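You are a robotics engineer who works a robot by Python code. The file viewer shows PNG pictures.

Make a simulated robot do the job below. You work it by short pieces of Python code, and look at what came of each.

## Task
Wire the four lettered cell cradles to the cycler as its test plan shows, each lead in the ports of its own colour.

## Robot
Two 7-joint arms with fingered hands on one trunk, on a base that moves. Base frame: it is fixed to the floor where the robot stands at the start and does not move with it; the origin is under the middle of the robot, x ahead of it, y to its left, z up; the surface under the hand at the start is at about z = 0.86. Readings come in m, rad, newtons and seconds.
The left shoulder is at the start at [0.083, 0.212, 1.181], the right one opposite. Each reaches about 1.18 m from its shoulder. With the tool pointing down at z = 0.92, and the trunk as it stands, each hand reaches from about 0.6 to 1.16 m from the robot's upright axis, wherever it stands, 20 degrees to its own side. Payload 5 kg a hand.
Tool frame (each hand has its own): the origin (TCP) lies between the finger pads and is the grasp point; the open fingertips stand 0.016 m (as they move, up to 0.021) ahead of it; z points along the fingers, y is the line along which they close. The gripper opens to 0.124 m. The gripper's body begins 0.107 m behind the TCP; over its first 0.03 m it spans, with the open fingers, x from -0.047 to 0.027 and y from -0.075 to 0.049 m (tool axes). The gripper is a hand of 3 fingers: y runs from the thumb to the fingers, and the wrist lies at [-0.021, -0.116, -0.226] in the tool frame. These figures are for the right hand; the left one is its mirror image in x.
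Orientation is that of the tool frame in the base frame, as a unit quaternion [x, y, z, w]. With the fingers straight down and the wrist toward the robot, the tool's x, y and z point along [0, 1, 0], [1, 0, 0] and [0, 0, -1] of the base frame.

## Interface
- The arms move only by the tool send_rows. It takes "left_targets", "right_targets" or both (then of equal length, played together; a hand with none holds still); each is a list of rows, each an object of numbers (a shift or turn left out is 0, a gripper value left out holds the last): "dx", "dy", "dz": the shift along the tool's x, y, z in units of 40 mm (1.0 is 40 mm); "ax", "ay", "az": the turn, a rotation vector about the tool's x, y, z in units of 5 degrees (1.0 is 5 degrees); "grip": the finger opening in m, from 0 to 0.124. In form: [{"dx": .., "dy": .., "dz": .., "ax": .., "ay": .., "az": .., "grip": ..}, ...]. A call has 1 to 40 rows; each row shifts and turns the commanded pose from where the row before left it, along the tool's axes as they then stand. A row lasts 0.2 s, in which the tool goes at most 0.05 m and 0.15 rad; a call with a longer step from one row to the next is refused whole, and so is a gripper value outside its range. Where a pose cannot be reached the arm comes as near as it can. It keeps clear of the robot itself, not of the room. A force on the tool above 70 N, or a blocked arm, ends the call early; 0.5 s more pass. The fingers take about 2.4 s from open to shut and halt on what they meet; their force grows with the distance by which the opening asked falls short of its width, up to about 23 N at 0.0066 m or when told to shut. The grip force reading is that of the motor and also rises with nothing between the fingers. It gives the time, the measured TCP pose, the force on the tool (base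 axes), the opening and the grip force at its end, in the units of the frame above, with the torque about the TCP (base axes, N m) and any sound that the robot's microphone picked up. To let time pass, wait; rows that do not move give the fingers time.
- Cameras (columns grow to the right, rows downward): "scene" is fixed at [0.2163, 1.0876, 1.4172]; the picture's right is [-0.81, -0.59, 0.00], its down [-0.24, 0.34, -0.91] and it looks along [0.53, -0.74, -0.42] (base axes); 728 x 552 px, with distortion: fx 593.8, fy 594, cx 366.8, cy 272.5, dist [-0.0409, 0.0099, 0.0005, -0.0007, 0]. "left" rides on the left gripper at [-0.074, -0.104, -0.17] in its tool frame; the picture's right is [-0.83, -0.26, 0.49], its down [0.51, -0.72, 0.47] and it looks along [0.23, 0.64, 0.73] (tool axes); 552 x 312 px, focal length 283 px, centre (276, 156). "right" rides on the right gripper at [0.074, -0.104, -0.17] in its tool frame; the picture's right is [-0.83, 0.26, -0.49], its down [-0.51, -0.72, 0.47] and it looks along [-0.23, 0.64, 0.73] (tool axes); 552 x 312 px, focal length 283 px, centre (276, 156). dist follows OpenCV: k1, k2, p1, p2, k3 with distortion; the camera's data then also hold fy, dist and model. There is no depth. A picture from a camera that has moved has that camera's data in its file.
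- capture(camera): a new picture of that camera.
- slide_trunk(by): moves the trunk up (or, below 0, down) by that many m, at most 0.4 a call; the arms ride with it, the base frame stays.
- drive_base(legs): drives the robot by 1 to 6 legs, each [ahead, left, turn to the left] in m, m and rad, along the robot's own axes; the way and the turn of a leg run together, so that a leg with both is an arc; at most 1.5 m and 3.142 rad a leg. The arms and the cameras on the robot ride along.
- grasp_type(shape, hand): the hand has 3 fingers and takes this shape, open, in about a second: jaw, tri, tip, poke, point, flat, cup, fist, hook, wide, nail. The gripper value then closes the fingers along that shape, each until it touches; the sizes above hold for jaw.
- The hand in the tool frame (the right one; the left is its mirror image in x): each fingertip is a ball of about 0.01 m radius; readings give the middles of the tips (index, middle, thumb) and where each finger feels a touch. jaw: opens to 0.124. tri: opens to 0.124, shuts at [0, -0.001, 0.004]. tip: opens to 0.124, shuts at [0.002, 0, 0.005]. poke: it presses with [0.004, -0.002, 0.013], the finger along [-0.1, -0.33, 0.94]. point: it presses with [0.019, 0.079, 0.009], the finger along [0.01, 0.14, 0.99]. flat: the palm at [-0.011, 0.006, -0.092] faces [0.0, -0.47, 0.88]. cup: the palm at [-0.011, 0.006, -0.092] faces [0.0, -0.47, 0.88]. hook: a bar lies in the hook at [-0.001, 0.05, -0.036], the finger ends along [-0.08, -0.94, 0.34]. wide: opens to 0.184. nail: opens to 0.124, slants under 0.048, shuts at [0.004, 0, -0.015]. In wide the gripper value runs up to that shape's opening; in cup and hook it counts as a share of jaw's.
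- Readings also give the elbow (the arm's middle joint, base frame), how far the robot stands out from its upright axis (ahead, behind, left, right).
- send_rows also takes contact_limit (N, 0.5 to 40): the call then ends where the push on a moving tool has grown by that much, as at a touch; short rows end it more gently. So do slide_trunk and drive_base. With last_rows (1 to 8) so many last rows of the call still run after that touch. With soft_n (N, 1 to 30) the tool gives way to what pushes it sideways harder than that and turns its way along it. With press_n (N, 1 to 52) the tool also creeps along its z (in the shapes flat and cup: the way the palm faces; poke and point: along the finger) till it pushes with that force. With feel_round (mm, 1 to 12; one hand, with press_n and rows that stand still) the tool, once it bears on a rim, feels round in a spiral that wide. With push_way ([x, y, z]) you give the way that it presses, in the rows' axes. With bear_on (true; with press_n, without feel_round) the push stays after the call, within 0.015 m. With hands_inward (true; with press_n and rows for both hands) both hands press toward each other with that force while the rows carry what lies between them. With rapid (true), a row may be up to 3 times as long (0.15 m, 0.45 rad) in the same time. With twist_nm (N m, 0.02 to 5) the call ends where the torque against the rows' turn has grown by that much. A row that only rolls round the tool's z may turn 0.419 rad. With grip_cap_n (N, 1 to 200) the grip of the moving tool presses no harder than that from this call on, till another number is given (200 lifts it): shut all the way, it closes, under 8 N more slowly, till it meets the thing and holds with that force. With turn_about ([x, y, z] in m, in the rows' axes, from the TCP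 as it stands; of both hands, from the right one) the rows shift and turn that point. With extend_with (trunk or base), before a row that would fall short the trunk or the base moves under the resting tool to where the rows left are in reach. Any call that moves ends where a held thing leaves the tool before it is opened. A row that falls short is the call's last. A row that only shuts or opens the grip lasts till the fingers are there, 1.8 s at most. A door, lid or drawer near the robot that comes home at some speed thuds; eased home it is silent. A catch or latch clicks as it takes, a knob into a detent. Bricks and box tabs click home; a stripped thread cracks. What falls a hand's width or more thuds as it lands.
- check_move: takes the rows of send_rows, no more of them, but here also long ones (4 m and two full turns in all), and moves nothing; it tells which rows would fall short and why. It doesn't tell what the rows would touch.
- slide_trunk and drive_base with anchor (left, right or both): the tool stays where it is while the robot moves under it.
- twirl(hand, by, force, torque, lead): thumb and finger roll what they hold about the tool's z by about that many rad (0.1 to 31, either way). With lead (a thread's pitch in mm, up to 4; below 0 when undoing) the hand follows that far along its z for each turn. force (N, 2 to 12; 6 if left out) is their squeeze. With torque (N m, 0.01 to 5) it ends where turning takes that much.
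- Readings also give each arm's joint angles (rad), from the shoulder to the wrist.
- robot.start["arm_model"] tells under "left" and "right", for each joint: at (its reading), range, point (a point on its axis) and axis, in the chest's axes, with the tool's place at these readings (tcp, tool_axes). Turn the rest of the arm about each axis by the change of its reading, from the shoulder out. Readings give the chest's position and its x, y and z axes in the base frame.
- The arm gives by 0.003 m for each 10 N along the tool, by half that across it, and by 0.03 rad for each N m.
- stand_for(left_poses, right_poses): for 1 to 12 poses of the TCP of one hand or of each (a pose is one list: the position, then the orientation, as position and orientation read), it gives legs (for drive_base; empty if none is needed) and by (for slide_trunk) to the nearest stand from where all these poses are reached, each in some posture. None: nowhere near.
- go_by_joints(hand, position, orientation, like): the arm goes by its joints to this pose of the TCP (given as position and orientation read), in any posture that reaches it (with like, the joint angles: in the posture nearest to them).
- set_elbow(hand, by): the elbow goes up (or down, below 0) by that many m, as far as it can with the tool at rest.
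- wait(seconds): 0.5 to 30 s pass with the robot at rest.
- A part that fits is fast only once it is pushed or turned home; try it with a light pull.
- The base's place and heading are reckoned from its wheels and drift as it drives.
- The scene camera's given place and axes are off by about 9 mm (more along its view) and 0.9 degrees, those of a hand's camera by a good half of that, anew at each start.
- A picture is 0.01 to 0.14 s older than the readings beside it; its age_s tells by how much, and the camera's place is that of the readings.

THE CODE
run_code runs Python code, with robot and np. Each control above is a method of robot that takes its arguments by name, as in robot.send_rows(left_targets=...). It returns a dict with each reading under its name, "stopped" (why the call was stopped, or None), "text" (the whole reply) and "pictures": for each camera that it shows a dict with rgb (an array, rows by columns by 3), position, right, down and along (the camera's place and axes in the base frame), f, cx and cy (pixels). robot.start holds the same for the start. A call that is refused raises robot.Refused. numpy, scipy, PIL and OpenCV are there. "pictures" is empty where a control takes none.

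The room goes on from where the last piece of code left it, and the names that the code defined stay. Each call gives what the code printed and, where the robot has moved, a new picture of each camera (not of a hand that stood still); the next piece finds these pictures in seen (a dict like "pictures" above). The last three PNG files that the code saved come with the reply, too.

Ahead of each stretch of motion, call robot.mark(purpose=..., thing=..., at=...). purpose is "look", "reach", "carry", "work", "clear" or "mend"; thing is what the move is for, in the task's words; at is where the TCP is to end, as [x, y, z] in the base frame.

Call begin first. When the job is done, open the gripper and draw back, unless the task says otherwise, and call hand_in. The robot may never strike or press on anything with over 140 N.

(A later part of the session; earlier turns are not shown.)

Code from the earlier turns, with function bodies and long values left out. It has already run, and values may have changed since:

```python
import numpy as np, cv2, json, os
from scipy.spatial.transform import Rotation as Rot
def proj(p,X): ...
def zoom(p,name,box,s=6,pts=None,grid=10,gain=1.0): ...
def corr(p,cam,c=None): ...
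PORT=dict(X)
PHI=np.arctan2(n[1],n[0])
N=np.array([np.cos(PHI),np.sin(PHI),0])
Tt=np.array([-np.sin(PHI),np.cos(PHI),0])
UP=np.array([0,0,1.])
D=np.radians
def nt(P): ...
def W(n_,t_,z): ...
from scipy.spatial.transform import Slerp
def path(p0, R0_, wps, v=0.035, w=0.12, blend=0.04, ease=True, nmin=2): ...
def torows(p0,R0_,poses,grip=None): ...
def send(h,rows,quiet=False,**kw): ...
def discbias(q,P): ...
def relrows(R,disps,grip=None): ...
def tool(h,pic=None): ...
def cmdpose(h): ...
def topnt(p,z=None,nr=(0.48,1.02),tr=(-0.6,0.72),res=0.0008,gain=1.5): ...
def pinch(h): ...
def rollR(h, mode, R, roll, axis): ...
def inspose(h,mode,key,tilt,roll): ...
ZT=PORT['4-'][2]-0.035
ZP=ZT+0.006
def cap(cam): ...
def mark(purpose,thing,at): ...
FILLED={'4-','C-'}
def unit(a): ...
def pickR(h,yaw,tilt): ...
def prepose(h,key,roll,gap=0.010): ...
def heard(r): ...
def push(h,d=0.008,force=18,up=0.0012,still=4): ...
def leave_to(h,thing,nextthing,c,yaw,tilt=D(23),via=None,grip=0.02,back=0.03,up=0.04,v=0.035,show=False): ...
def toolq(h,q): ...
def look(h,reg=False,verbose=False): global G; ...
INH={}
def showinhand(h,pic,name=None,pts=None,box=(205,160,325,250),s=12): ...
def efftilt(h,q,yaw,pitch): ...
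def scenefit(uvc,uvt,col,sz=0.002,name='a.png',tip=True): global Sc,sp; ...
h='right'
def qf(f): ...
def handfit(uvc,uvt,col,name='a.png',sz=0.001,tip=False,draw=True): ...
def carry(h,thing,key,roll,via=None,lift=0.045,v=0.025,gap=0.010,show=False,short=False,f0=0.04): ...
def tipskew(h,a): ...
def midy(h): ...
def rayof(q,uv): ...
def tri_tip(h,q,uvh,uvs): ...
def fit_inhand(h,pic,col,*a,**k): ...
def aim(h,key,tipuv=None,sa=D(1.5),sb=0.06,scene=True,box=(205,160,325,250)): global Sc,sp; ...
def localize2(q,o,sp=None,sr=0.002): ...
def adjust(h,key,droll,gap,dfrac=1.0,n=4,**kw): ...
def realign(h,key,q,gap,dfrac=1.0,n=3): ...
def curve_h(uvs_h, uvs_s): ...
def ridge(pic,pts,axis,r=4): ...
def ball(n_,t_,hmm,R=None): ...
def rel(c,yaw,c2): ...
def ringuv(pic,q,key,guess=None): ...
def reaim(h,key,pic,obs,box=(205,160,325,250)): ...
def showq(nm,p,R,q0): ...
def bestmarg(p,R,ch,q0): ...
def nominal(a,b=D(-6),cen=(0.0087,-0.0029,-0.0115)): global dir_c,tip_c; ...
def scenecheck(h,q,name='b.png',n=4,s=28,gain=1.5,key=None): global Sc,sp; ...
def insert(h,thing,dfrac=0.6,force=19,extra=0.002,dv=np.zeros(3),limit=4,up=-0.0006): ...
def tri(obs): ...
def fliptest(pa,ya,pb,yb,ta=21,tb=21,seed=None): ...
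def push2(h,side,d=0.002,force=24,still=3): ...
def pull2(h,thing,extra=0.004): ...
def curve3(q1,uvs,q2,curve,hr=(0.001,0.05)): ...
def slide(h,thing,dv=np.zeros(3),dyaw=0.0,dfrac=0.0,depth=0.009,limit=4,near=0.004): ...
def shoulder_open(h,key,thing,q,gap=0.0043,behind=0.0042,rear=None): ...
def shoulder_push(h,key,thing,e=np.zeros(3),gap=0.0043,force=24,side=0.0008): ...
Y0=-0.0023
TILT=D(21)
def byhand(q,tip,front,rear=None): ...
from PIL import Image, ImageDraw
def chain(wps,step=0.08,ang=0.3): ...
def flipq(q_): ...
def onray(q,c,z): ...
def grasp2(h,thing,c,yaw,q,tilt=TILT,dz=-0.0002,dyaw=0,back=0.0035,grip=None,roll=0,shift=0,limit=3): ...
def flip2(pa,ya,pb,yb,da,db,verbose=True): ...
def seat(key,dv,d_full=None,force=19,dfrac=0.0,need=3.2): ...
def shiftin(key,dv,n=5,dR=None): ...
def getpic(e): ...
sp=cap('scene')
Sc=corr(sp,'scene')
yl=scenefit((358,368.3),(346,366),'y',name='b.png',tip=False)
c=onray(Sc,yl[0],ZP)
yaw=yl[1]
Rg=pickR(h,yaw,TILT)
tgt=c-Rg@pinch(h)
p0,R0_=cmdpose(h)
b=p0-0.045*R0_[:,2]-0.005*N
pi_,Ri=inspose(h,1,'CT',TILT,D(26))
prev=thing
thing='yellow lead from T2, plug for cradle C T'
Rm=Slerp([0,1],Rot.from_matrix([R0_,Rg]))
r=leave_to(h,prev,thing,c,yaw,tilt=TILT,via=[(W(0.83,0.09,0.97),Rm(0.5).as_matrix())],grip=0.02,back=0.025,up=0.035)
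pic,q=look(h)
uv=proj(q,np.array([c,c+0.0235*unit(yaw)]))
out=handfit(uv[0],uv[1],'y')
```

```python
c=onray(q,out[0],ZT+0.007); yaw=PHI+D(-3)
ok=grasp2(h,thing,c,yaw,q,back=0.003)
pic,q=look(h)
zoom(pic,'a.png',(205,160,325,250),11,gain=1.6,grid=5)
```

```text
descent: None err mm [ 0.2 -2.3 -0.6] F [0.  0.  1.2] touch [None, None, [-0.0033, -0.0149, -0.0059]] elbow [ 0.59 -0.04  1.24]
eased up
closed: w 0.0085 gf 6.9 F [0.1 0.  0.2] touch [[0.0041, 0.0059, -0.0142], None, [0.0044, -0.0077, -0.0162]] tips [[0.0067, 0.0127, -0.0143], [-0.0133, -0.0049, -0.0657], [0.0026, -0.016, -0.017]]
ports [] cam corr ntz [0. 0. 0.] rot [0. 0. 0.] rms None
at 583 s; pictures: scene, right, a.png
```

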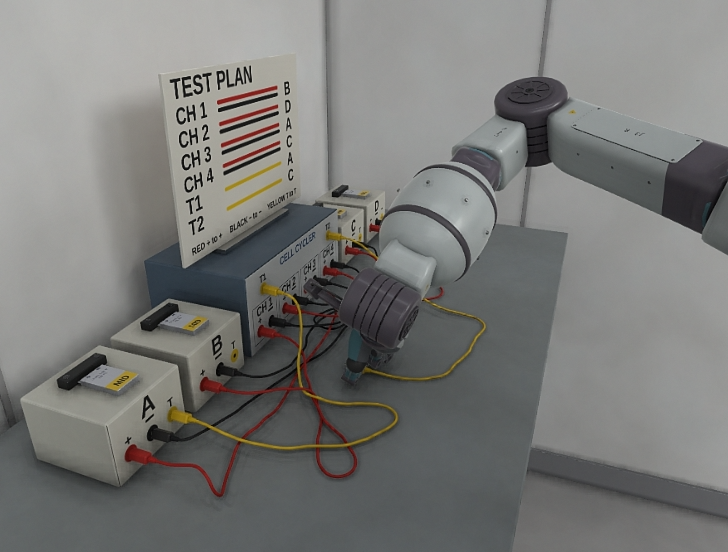

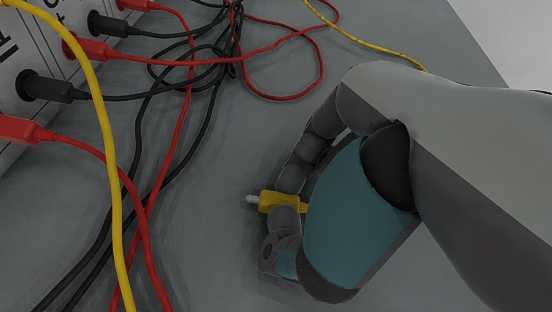

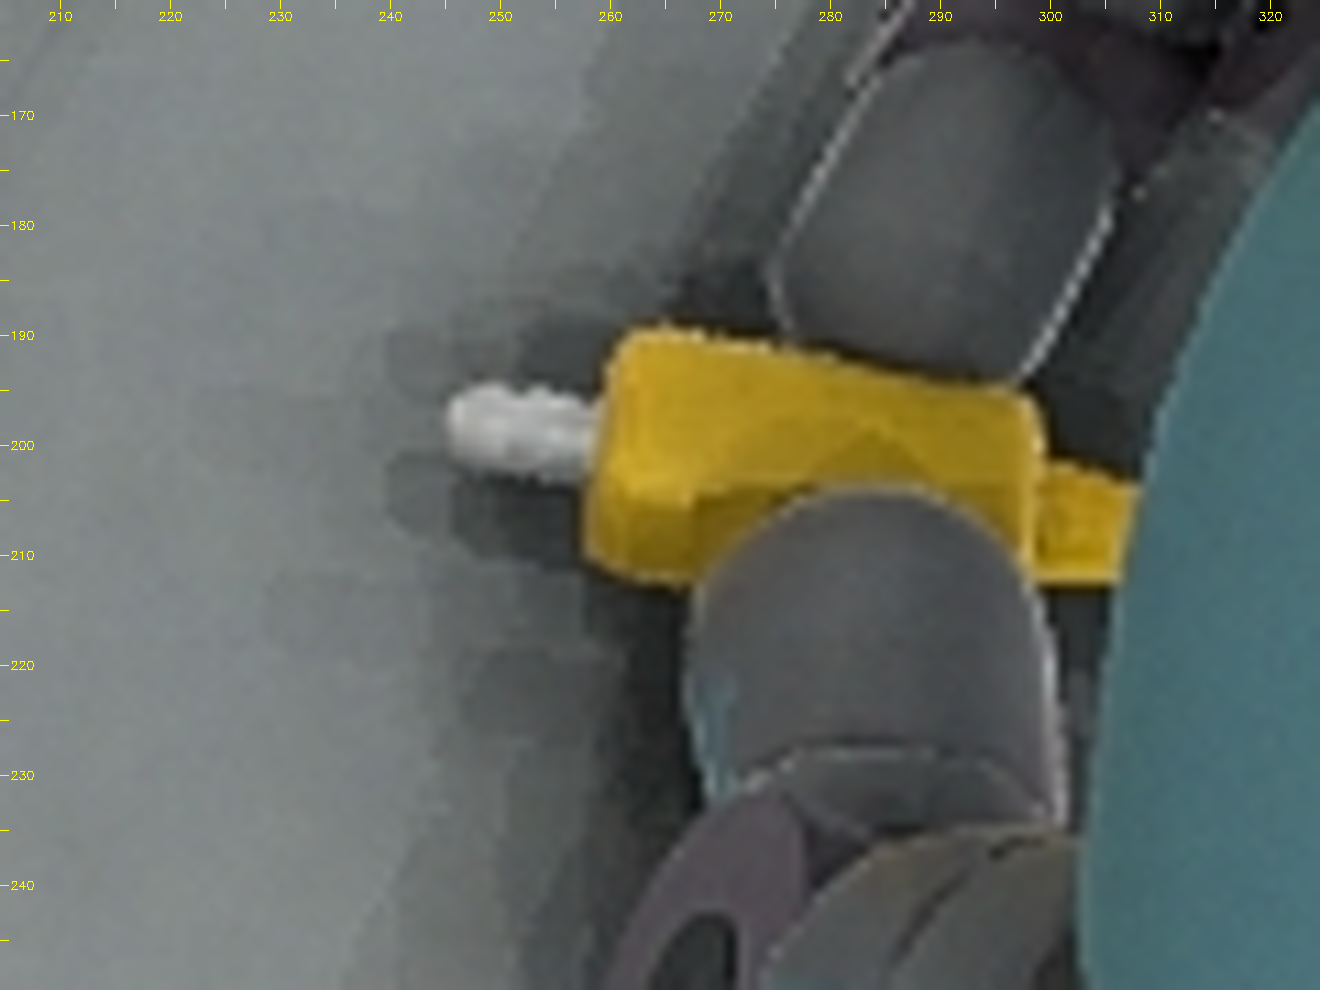

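```python
tip=np.array([245.0,197.7])
c_,yaw_=byhand(q,tip,(258.6,199.7),(298,206.0))
a0=efftilt(h,q,yaw_,0.0); _,R_=toolq(h,q); b_=np.arcsin(unit(yaw_)@R_[:,1]); print('tilt',np.degrees(a0),'skew',np.degrees(b_),'finger skew',np.degrees(tipskew(h,a0)))
fit_inhand(h,pic,'y',a0,sa=D(1.5),b0=b_,sb=0.06,tipuv=tip,start=np.array([0.008,Y0,-0.011,a0/50,b_/50,0]))
r=carry(h,thing,'CT',D(26),via=[(W(0.765,0.05,0.96),0.2),(W(0.775,-0.18,0.955),0.6)],short=True,lift=0.06,f0=0.02,v=0.028)
pic,q=look(h)
fit_inhand(h,pic,'y',a0,sa=D(2),b0=b_,sb=0.06,start=INH[h]['x'])
showinhand(h,pic,'a.png',box=(205,160,325,250))
print('finger skew',np.degrees(tipskew(h,a0)).round(1))
scenecheck(h,q)
```

```text
centre [0.7995 0.2254 0.8673] heading 0.2 pin mm 9.5
tilt 20.51011106923662 skew -10.346043254553232 finger skew -9.467713114780498
in hand: centre [  8.1  -2.4 -10.9] tip [29.5 -6.8 -2.8] tilt/skew/roll [ 20.7 -10.8   3.9] tip px [245.1 197.7] cost 5.9
t 588.7 stop: None | ntz [ 0.9045 -0.2506  0.9093] F ntz [-0.8 -0.3  0. ] M [0.02, 0.01, -0.02] w 0.0066 gf 10.0
   q [2.36, 1.154, -2.012, 1.283, -1.686, 1.234, -1.147] elbow [ 0.38 -0.19  1.22] tips [[0.006, 0.0117, -0.0143], [-0.0133, -0.0025, -0.0723], [0.003, -0.0154, -0.0177]]
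   > right_touch: [[0.0042, 0.0052, -0.0119], -, [0.0032, -0.0074, -0.0141]]
   > right joints allow a turn about the tool's z of: [1.222, -1.222]
ports ['DT'] cam corr ntz [-0.8  0.6 -0. ] rot [ 0.2  0.1 -0. ] rms 0.01
in hand: centre [  8.2  -2.3 -10. ] tip [29.9 -5.5 -2.3] tilt/skew/roll [19.7 -7.8  0.2] tip px [244.8 196.2] cost 1.3
finger skew -8.4
px per mm: up [ 0.01 -0.4 ] left [-0.14  0.14]
at 589 s; pictures: scene, right, a.png, b.png
```

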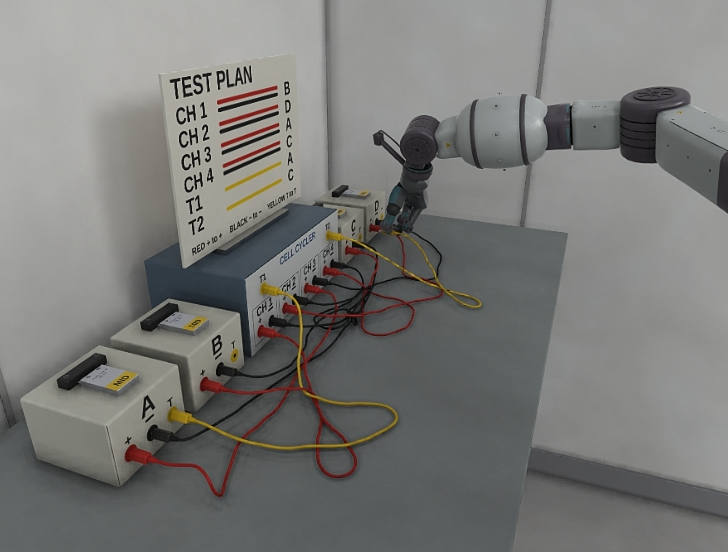

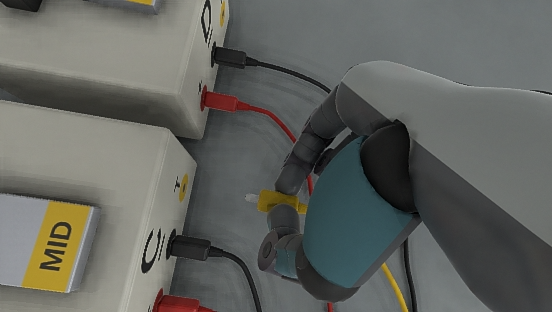

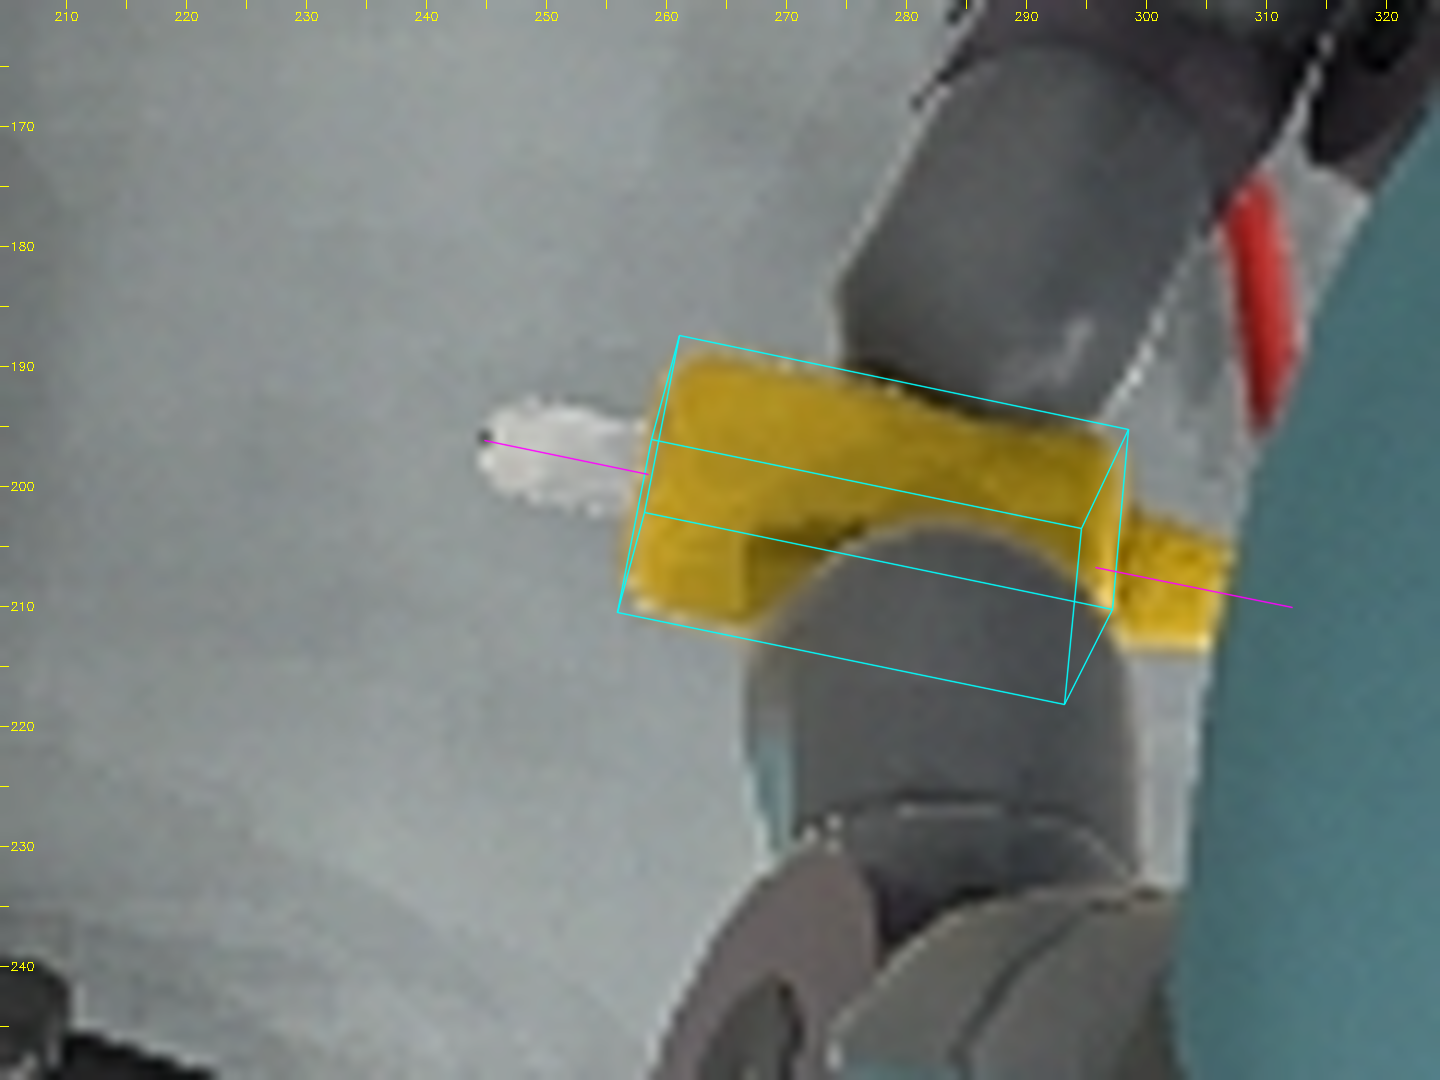

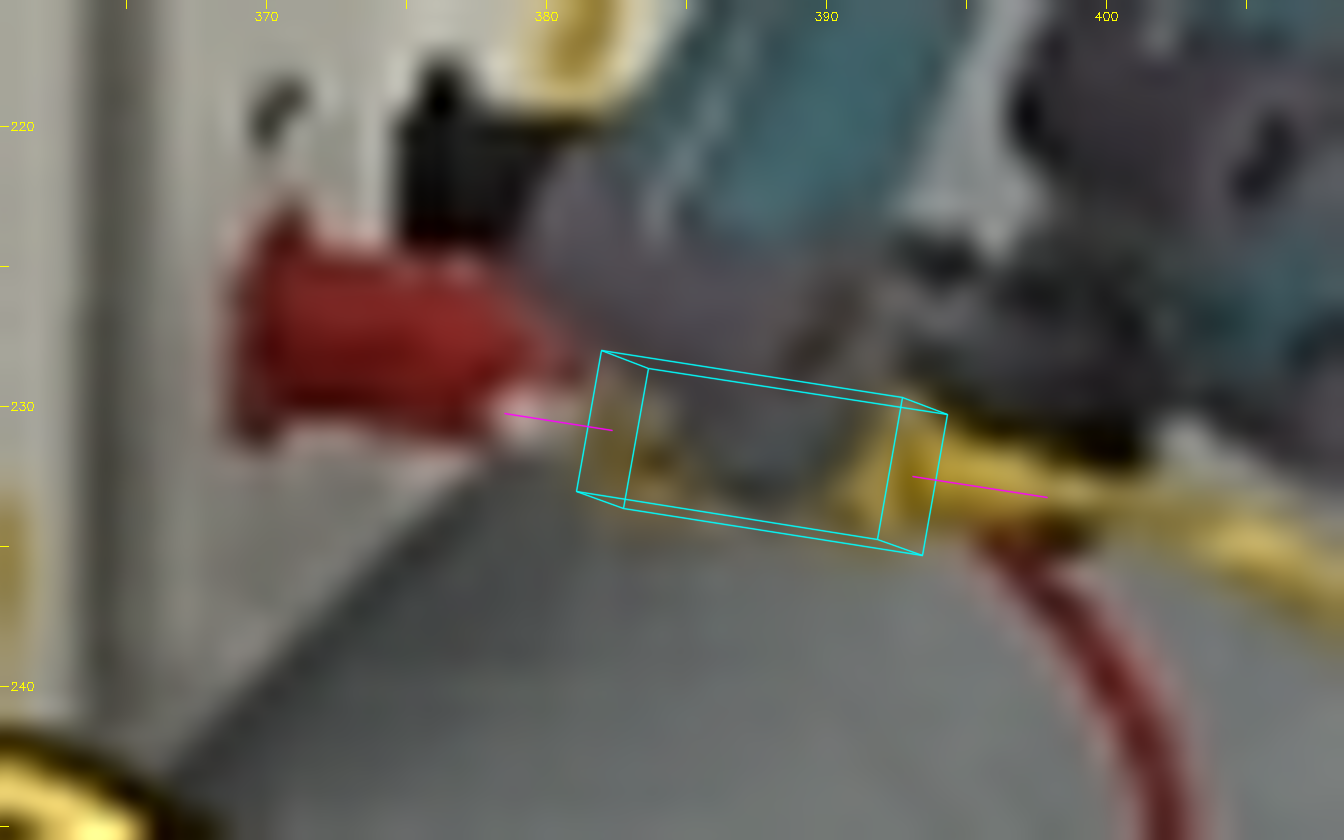

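```python
tip=np.array([244.3,196.4])
fit_inhand(h,pic,'y',a0,sa=D(2),b0=D(-8.5),sb=0.04,tipuv=tip,start=INH[h]['x'])
uvr=ringuv(pic,q,'CT')
q,e=reaim(h,'CT',pic,{'CT':uvr})
pre,Ri=prepose(h,'CT',D(26),0.009); p0,R0_=toolq(h,q)
ps=path(p0,R0_,[(pre-0.011*N+0.003*UP,Ri),(pre,Ri)],v=0.015,w=0.1,blend=0.012)
mark('carry',thing,pre+0.019*N)
r=send(h,torows(p0,R0_,ps),contact_limit=5)
pic,q,e=aim(h,'CT',tipuv=tip,scene=False)
scenecheck(h,q,key='CT')
```

```text
in hand: centre [  8.4  -2.4 -10. ] tip [30.  -5.6 -2. ] tilt/skew/roll [20.3 -8.  -0.7] tip px [244.5 196.4] cost 1.9
ring CT seen [182.1 186.6] pred [183.2 187.8] size [11.7 25.7] [ 6.4 28.8]
cam corr ntz [-1.8  1.3 -0. ] rot [0.3 0.2 0. ]
port-tip mm [ 49.2  -2.1 -25.5] dir [ 0.999 -0.043 -0.011]
t 591.1 stop: None | ntz [ 0.9461 -0.2528  0.8846] F ntz [-0.4 -0.2 -0.2] M [0.0, 0.02, 0.0] w 0.0067 gf 10.3
   q [2.272, 1.063, -1.984, 1.126, -1.628, 1.162, -1.246] elbow [ 0.43 -0.17  1.21] tips [[0.006, 0.0117, -0.0143], [-0.0137, -0.0023, -0.0715], [0.0031, -0.0162, -0.0153]]
   > right_touch: [[0.0036, 0.005, -0.0135], -, [0.0025, -0.0082, -0.0149]]
   > right joints allow a turn about the tool's z of: [0.873, -1.222]
ports [] cam corr ntz [0. 0. 0.] rot [0. 0. 0.] rms None
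in hand: centre [ 8.4 -2.4 -9.8] tip [30.  -5.5 -1.9] tilt/skew/roll [20.2 -7.6  0.8] tip px [244.5 196.3] cost 3.0
port-tip mm [ 5.3  2.  -0.7] dir [ 1.    -0.003 -0.002] finger skew -6.3
px per mm: up [ 0.   -0.39] left [-0.14  0.14]
at 591 s; pictures: scene, right, a.png, b.png
```

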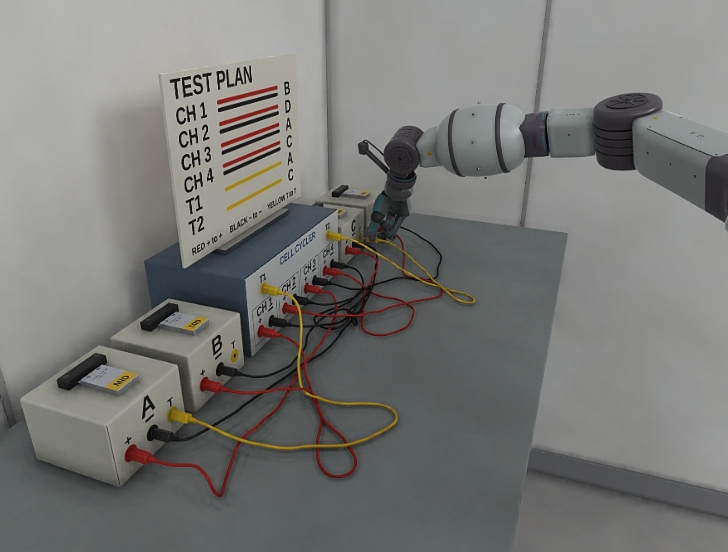

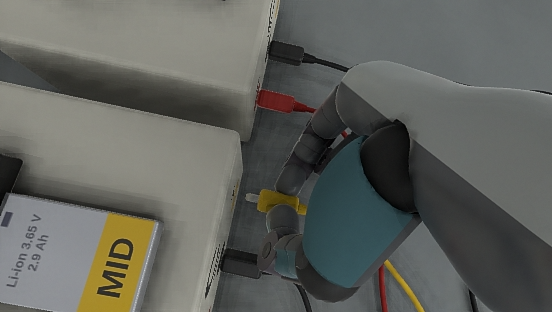

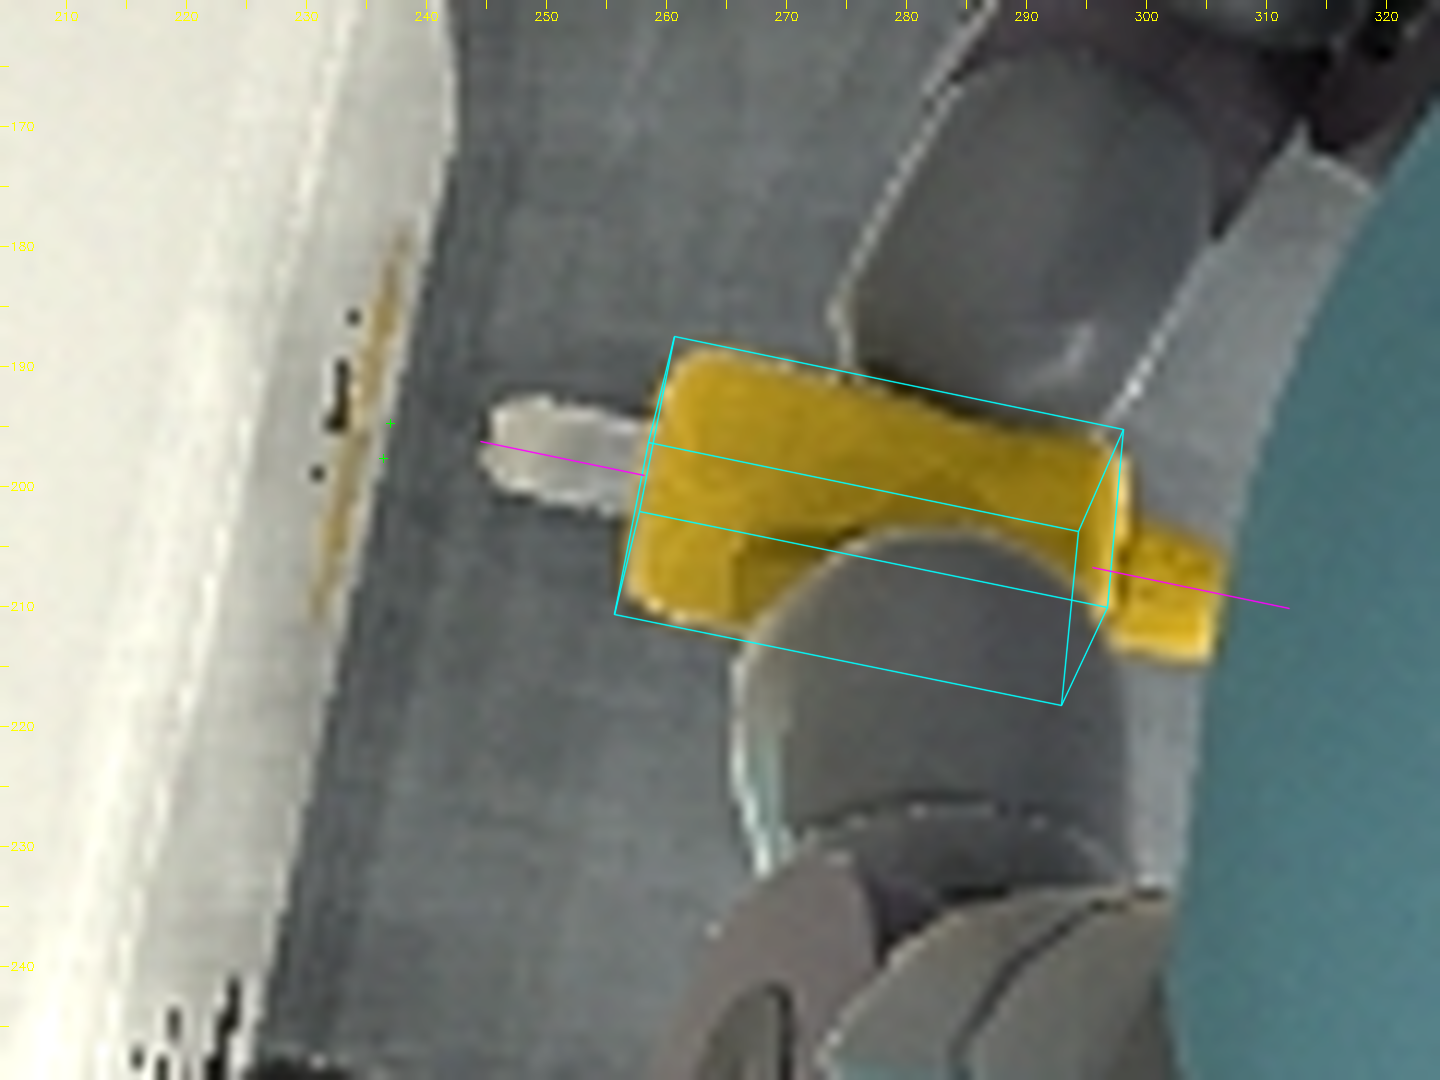

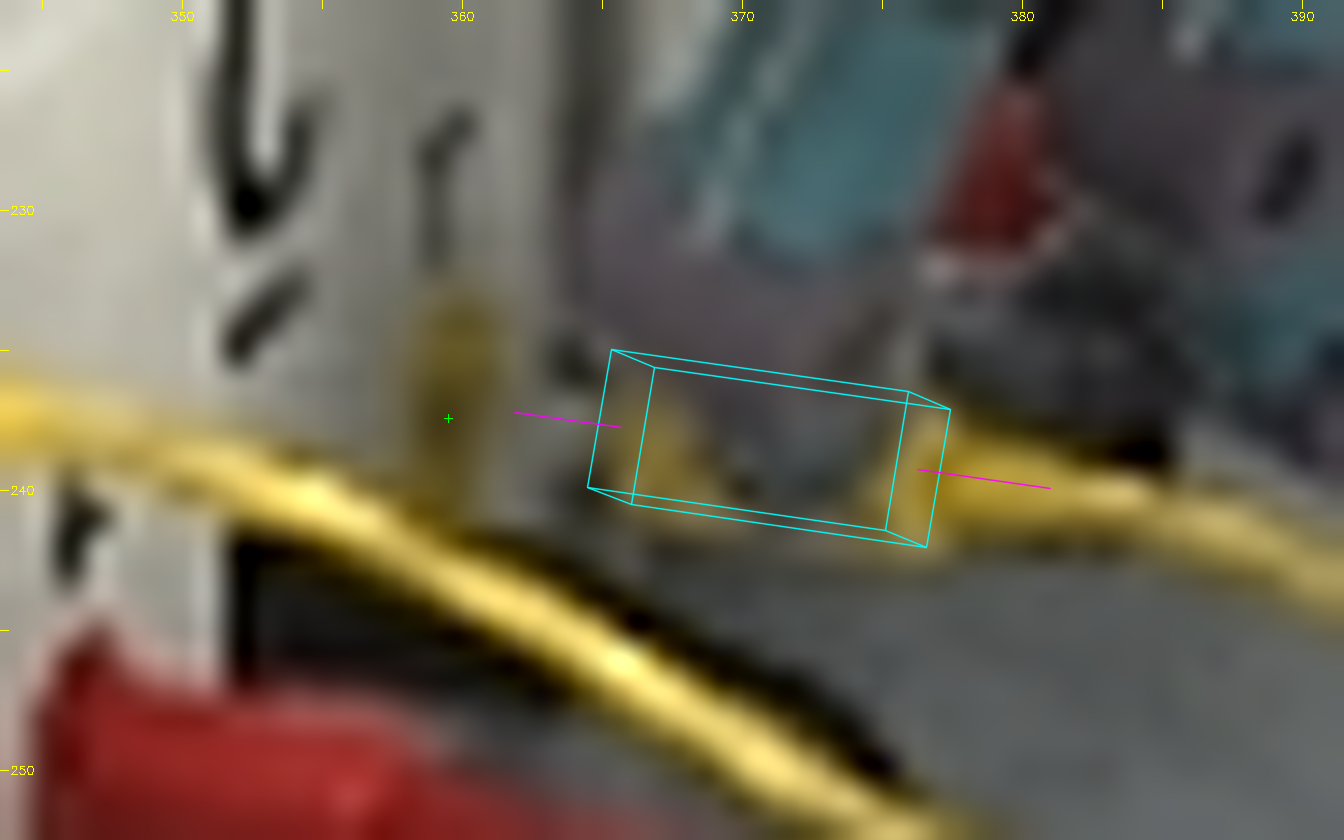

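```python
b,_=discbias(q,PORT['CT'])
q,e=reaim(h,'CT',pic,{'CT':np.array([234.4,195.1])-b})
dep=slide(h,thing,dv=0.0002*UP,depth=0.007,limit=3.5)
pic,q=look(h)
zoom(pic,'a.png',(205,160,325,290),9,gain=1.7,grid=5,pts=proj(q,PORT['CT'][None]))
scenecheck(h,q,key='CT')
```

```text
cam corr ntz [-1.7  1.5 -0. ] rot [0.2 0.1 0. ]
port-tip mm [ 7.1  0.4 -0.7] dir [ 1.    -0.003 -0.002]
slide in: stopped tip past port mm: reading [ 1.6 -0.5 -0.4] cmd [ 4.5 -0.7 -0.2] F [-0.2  0.6  0.6] [] [[0.0036, 0.0057, -0.0106], None, [0.0026, -0.0084, -0.0133]]
ports [] cam corr ntz [0. 0. 0.] rot [0. 0. 0.] rms None
px per mm: up [ 0.   -0.39] left [-0.15  0.14]
at 593 s; pictures: scene, right, a.png, b.png
```

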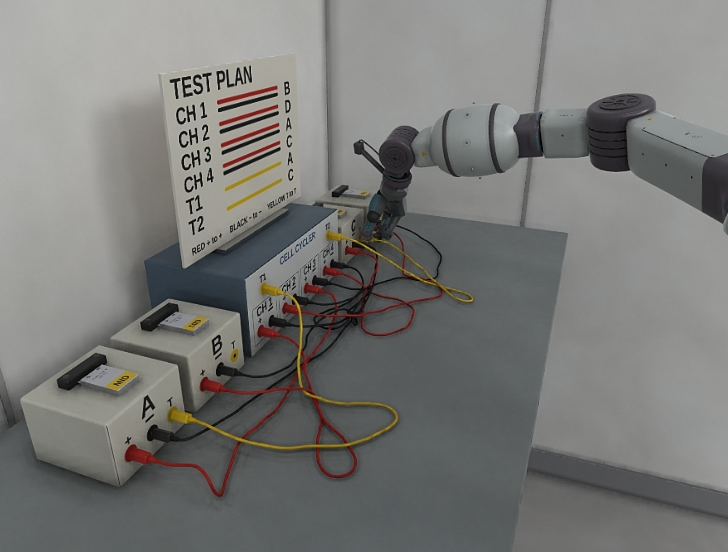

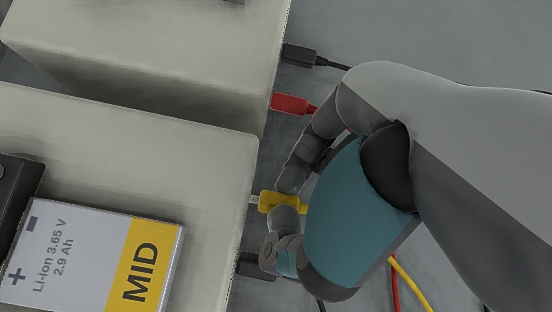

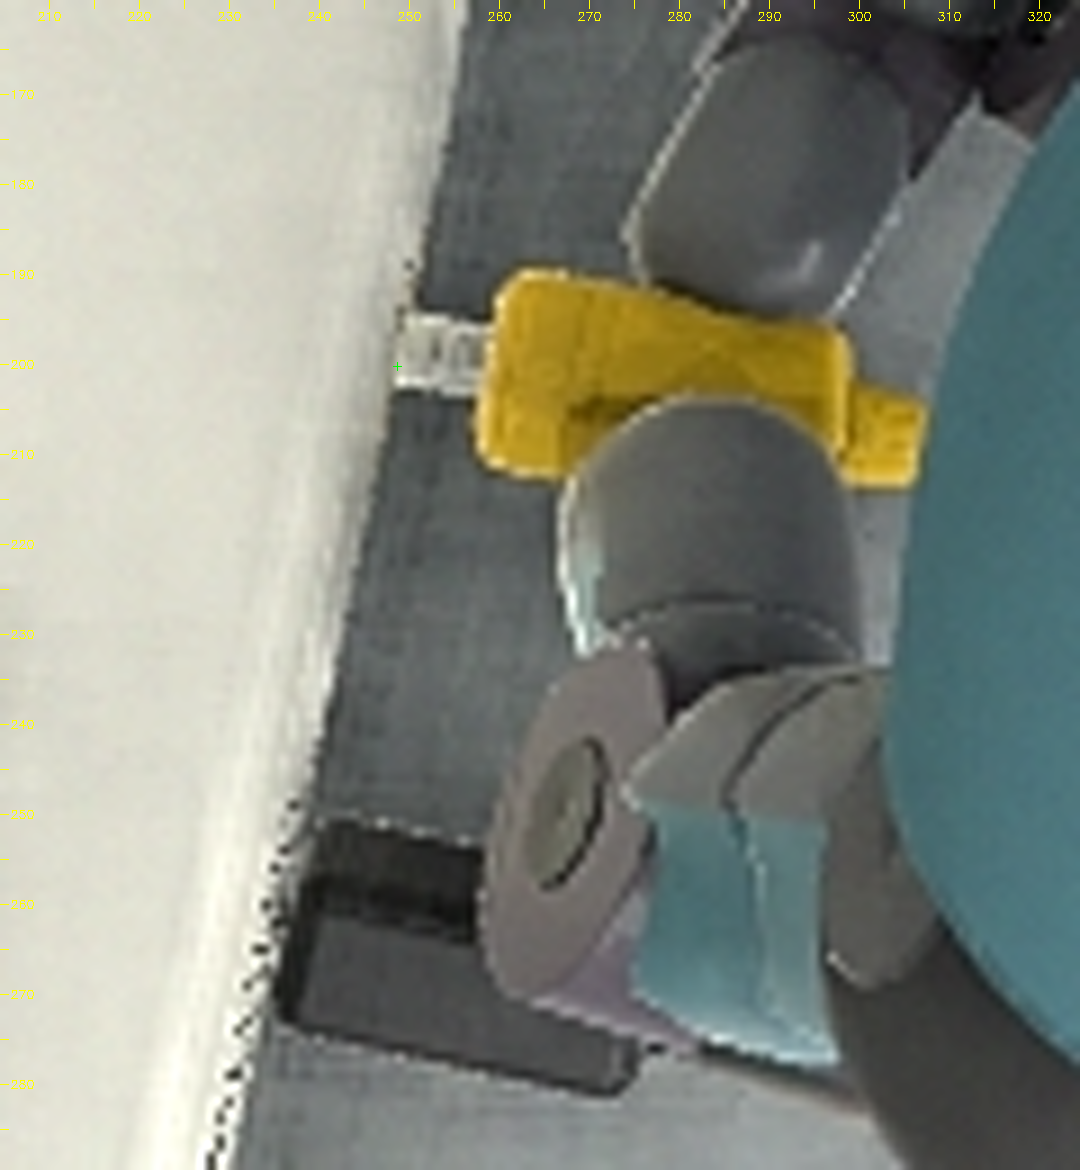

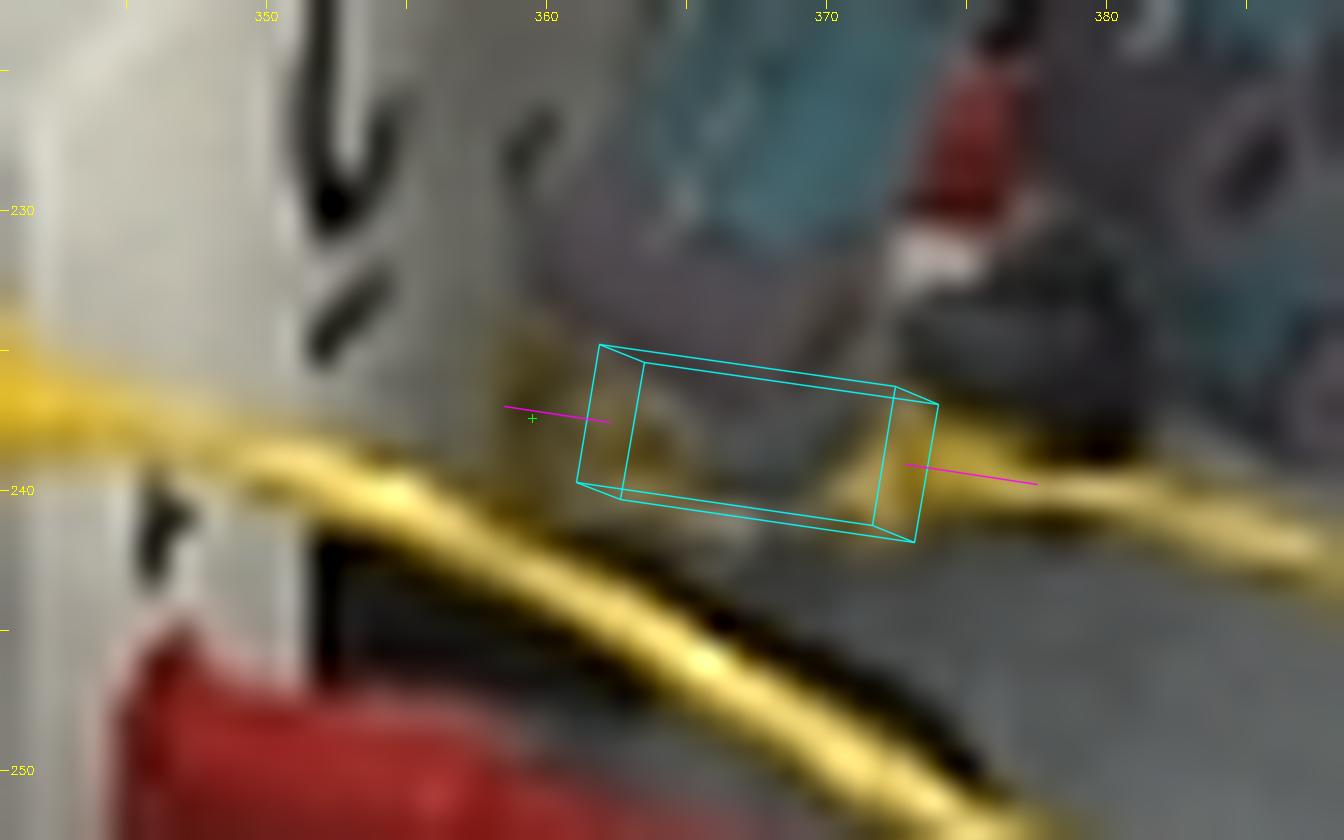

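```python
pp,RR=tool(h); mark('work',thing,pp+0.007*N)
dv=0.004*N
r=send(h,relrows(RR,[dv/2,dv/2]+[0*UP]*2),press_n=9,push_way=[float(v) for v in RR.T@N],quiet=True)
print('F',nt(r[h+'_mean force']).round(1),'moved',(nt(tool(h)[0]-pp)*1000).round(1),'w',r[h+'_grip_width'],'gf',r[h+'_grasp_force'],heard(r),r[h+'_fingertips'])
if not heard(r) and r[h+'_grasp_force']>20:
    r=push(h,d=0.006,force=19,up=0.0,still=3)
if heard(r):
    pull2(h,thing,extra=0.001); FILLED.add('CT')
pic,q=look(h)
zoom(pic,'a.png',(205,160,325,290),9,gain=1.7,grid=5,pts=proj(q,np.array([PORT['CT'],PORT['CT']-0.027*N])))
scenecheck(h,q,key='CT')
```

```text
F [-7.8  1.5  1.3] moved [ 4.6 -1.5  0.5] w 0.0068 gf 22.5 [] [[0.006, 0.0117, -0.0143], [-0.0137, -0.0023, -0.0715], [0.0015, -0.0144, -0.0169]]
push: F [-15.2   5.1   1.6] last [-15.9   4.3   2. ] moved mm [6.6 2.6 0.1] w 0.0064 gf 22.9 None ['heard: snap'] touch [[0.0017, 0.0048, -0.0106], None, [0.0021, -0.0085, -0.0122]]
pull: F [ 7.6 -0.1  0.6] last [8.2 0.6 0.7] moved mm [-5.1  0.2 -1.8] w 0.0056 []
ports [] cam corr ntz [0. 0. 0.] rot [0. 0. 0.] rms None
px per mm: up [ 0.   -0.39] left [-0.15  0.14]
at 597 s; pictures: scene, right, a.png, b.png
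```

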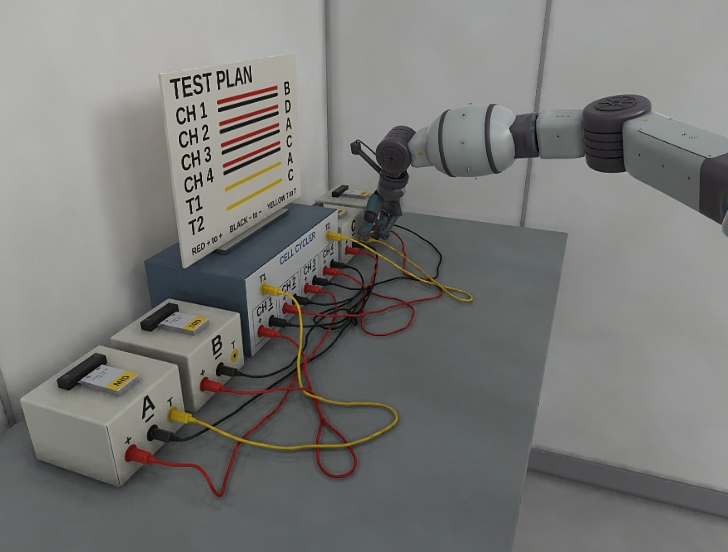

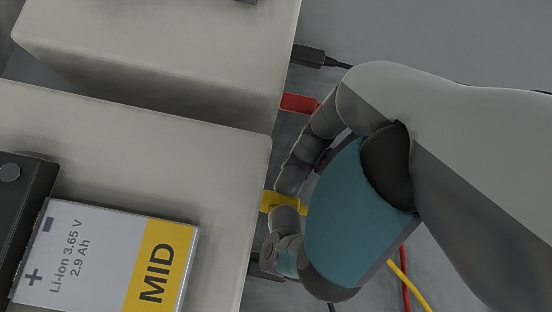

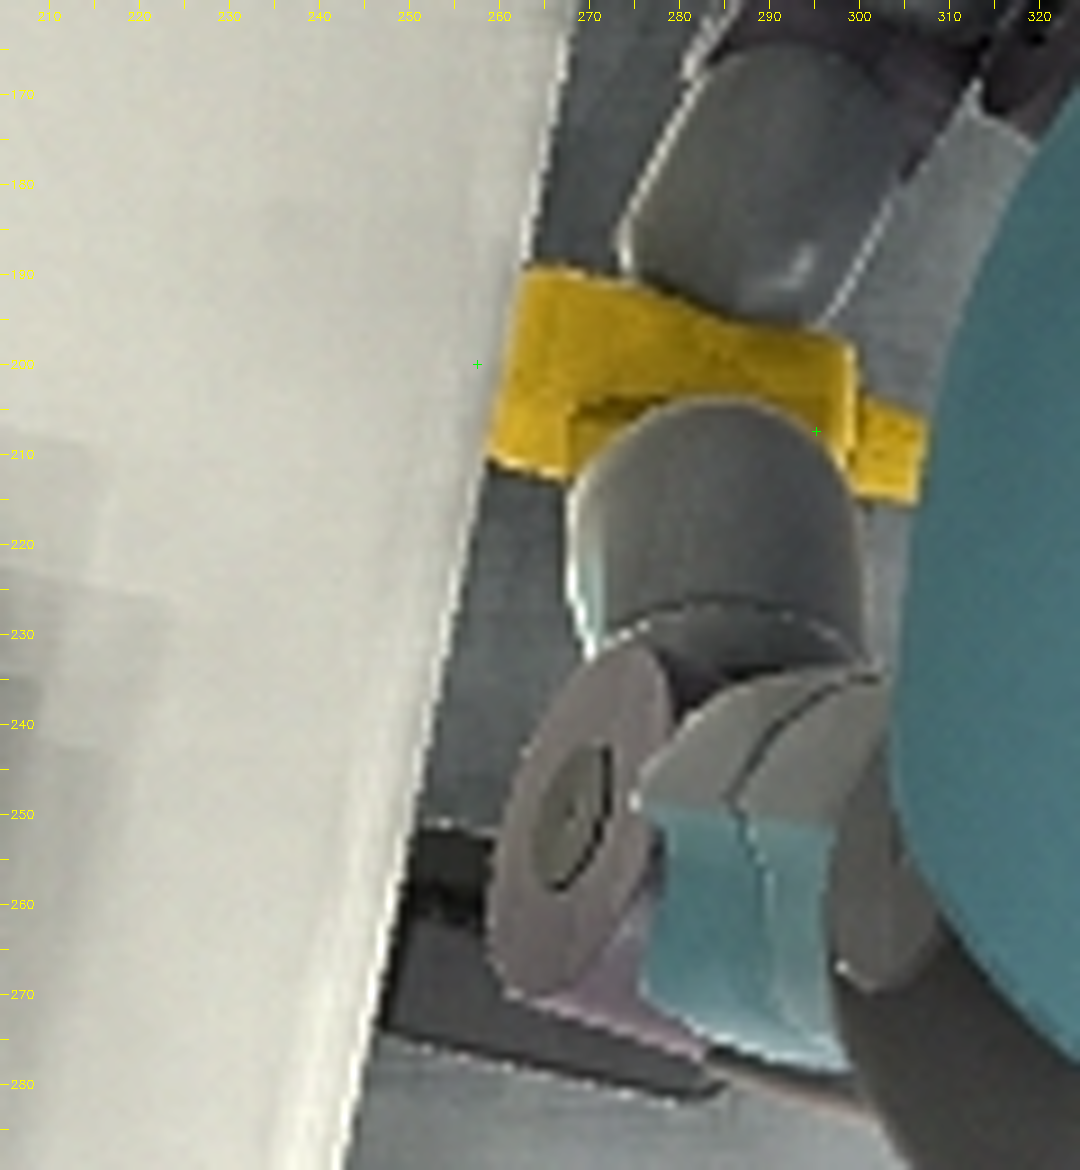

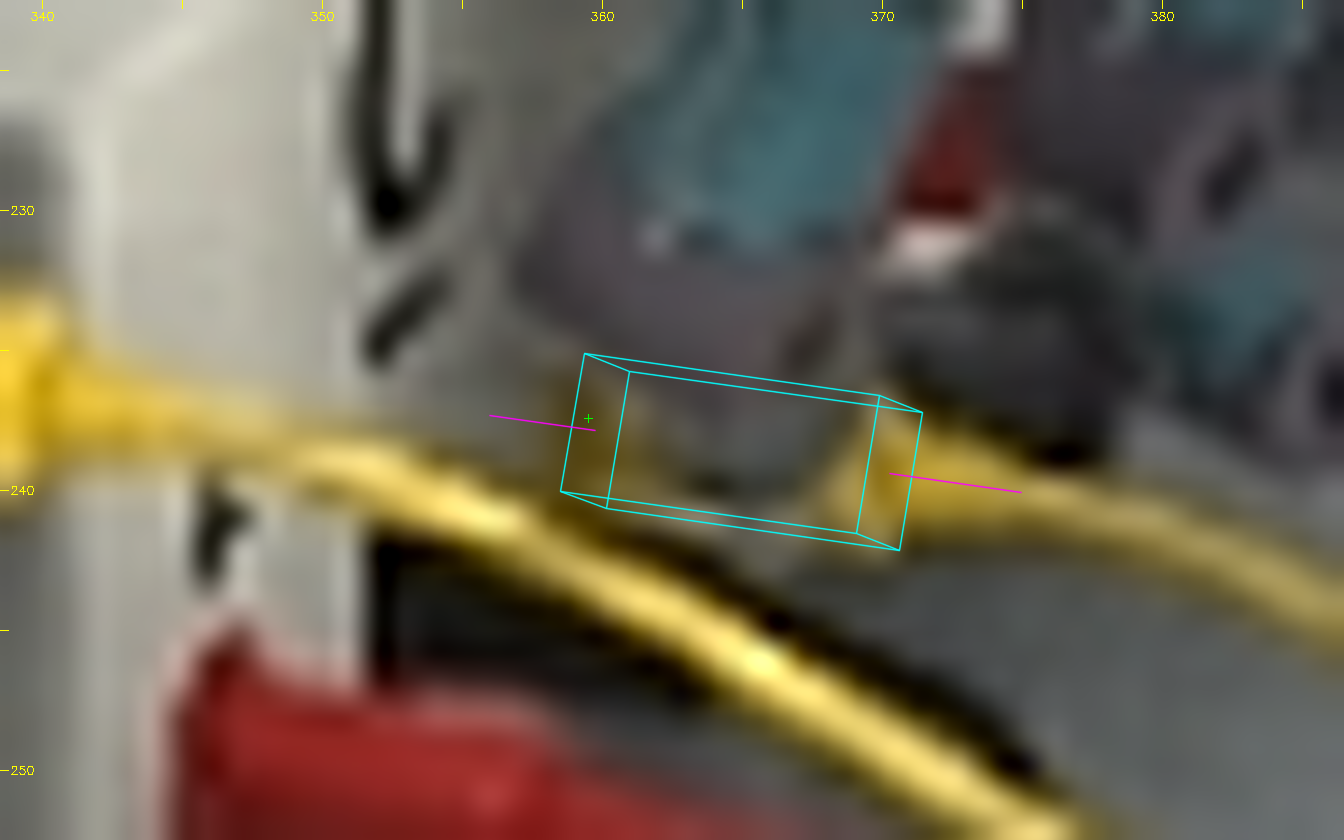

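```python
p0,R0_=cmdpose(h); a=p0+0.002*N; b=a-0.04*R0_[:,2]+0.008*UP+0.004*Tt
Rz=rollR(h,1,R0_,D(-20),N); e1=W(0.905,-0.215,1.02)
ps=[(a,R0_)]*2+path(a,R0_,[(b,R0_),(e1,Rz)],v=0.022,w=0.1,blend=0.025)
gr=[0.017]+[None]*(len(ps)-1); k=[i for i,(p_,_) in enumerate(ps) if p_[2]>0.955][0]; gr[k]=0.05
rows=torows(p0,R0_,ps,gr); tx=robot.check_move(right_targets=rows)['text']; print(len(rows),tx); assert tx.startswith('every')
mark('clear',thing,e1)
r=send(h,rows); print(heard(r))
pic,q=look(h)
acc=np.mean([cap(h)['rgb'].astype(float) for i in range(4)],0); pica=dict(pic); pica['rgb']=acc.astype(np.uint8)
zoom(pica,'a.png',(140,100,360,312),6,gain=1.6,grid=20)
```

```text
12 every row is in reach
right fingertips at the last pose, as now bent (base frame): [[0.926, 0.018, 1.034], [0.889, 0.022, 1.083], [0.918, 0.044, 1.039]]
t 600.1 stop: None | ntz [ 0.904  -0.215   1.0239] F ntz [-1.1  0.1  0.4] M [0.01, -0.02, 0.01] w 0.0495 gf 0.1
   q [2.543, 1.14, -2.035, 1.524, -2.019, 1.475, -0.995] elbow [ 0.38 -0.19  1.26] tips [[0.0027, 0.0346, -0.013], [-0.0132, -0.0057, -0.0563], [0.0034, -0.0358, -0.0151]]
   > right joints allow a turn about the tool's z of: [4.363, -1.571]
[]
ports ['DT'] cam corr ntz [ 0.5 -1.9  0. ] rot [-0.8 -0.1 -0. ] rms 0.03
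at 600 s; pictures: scene, right, a.png
```

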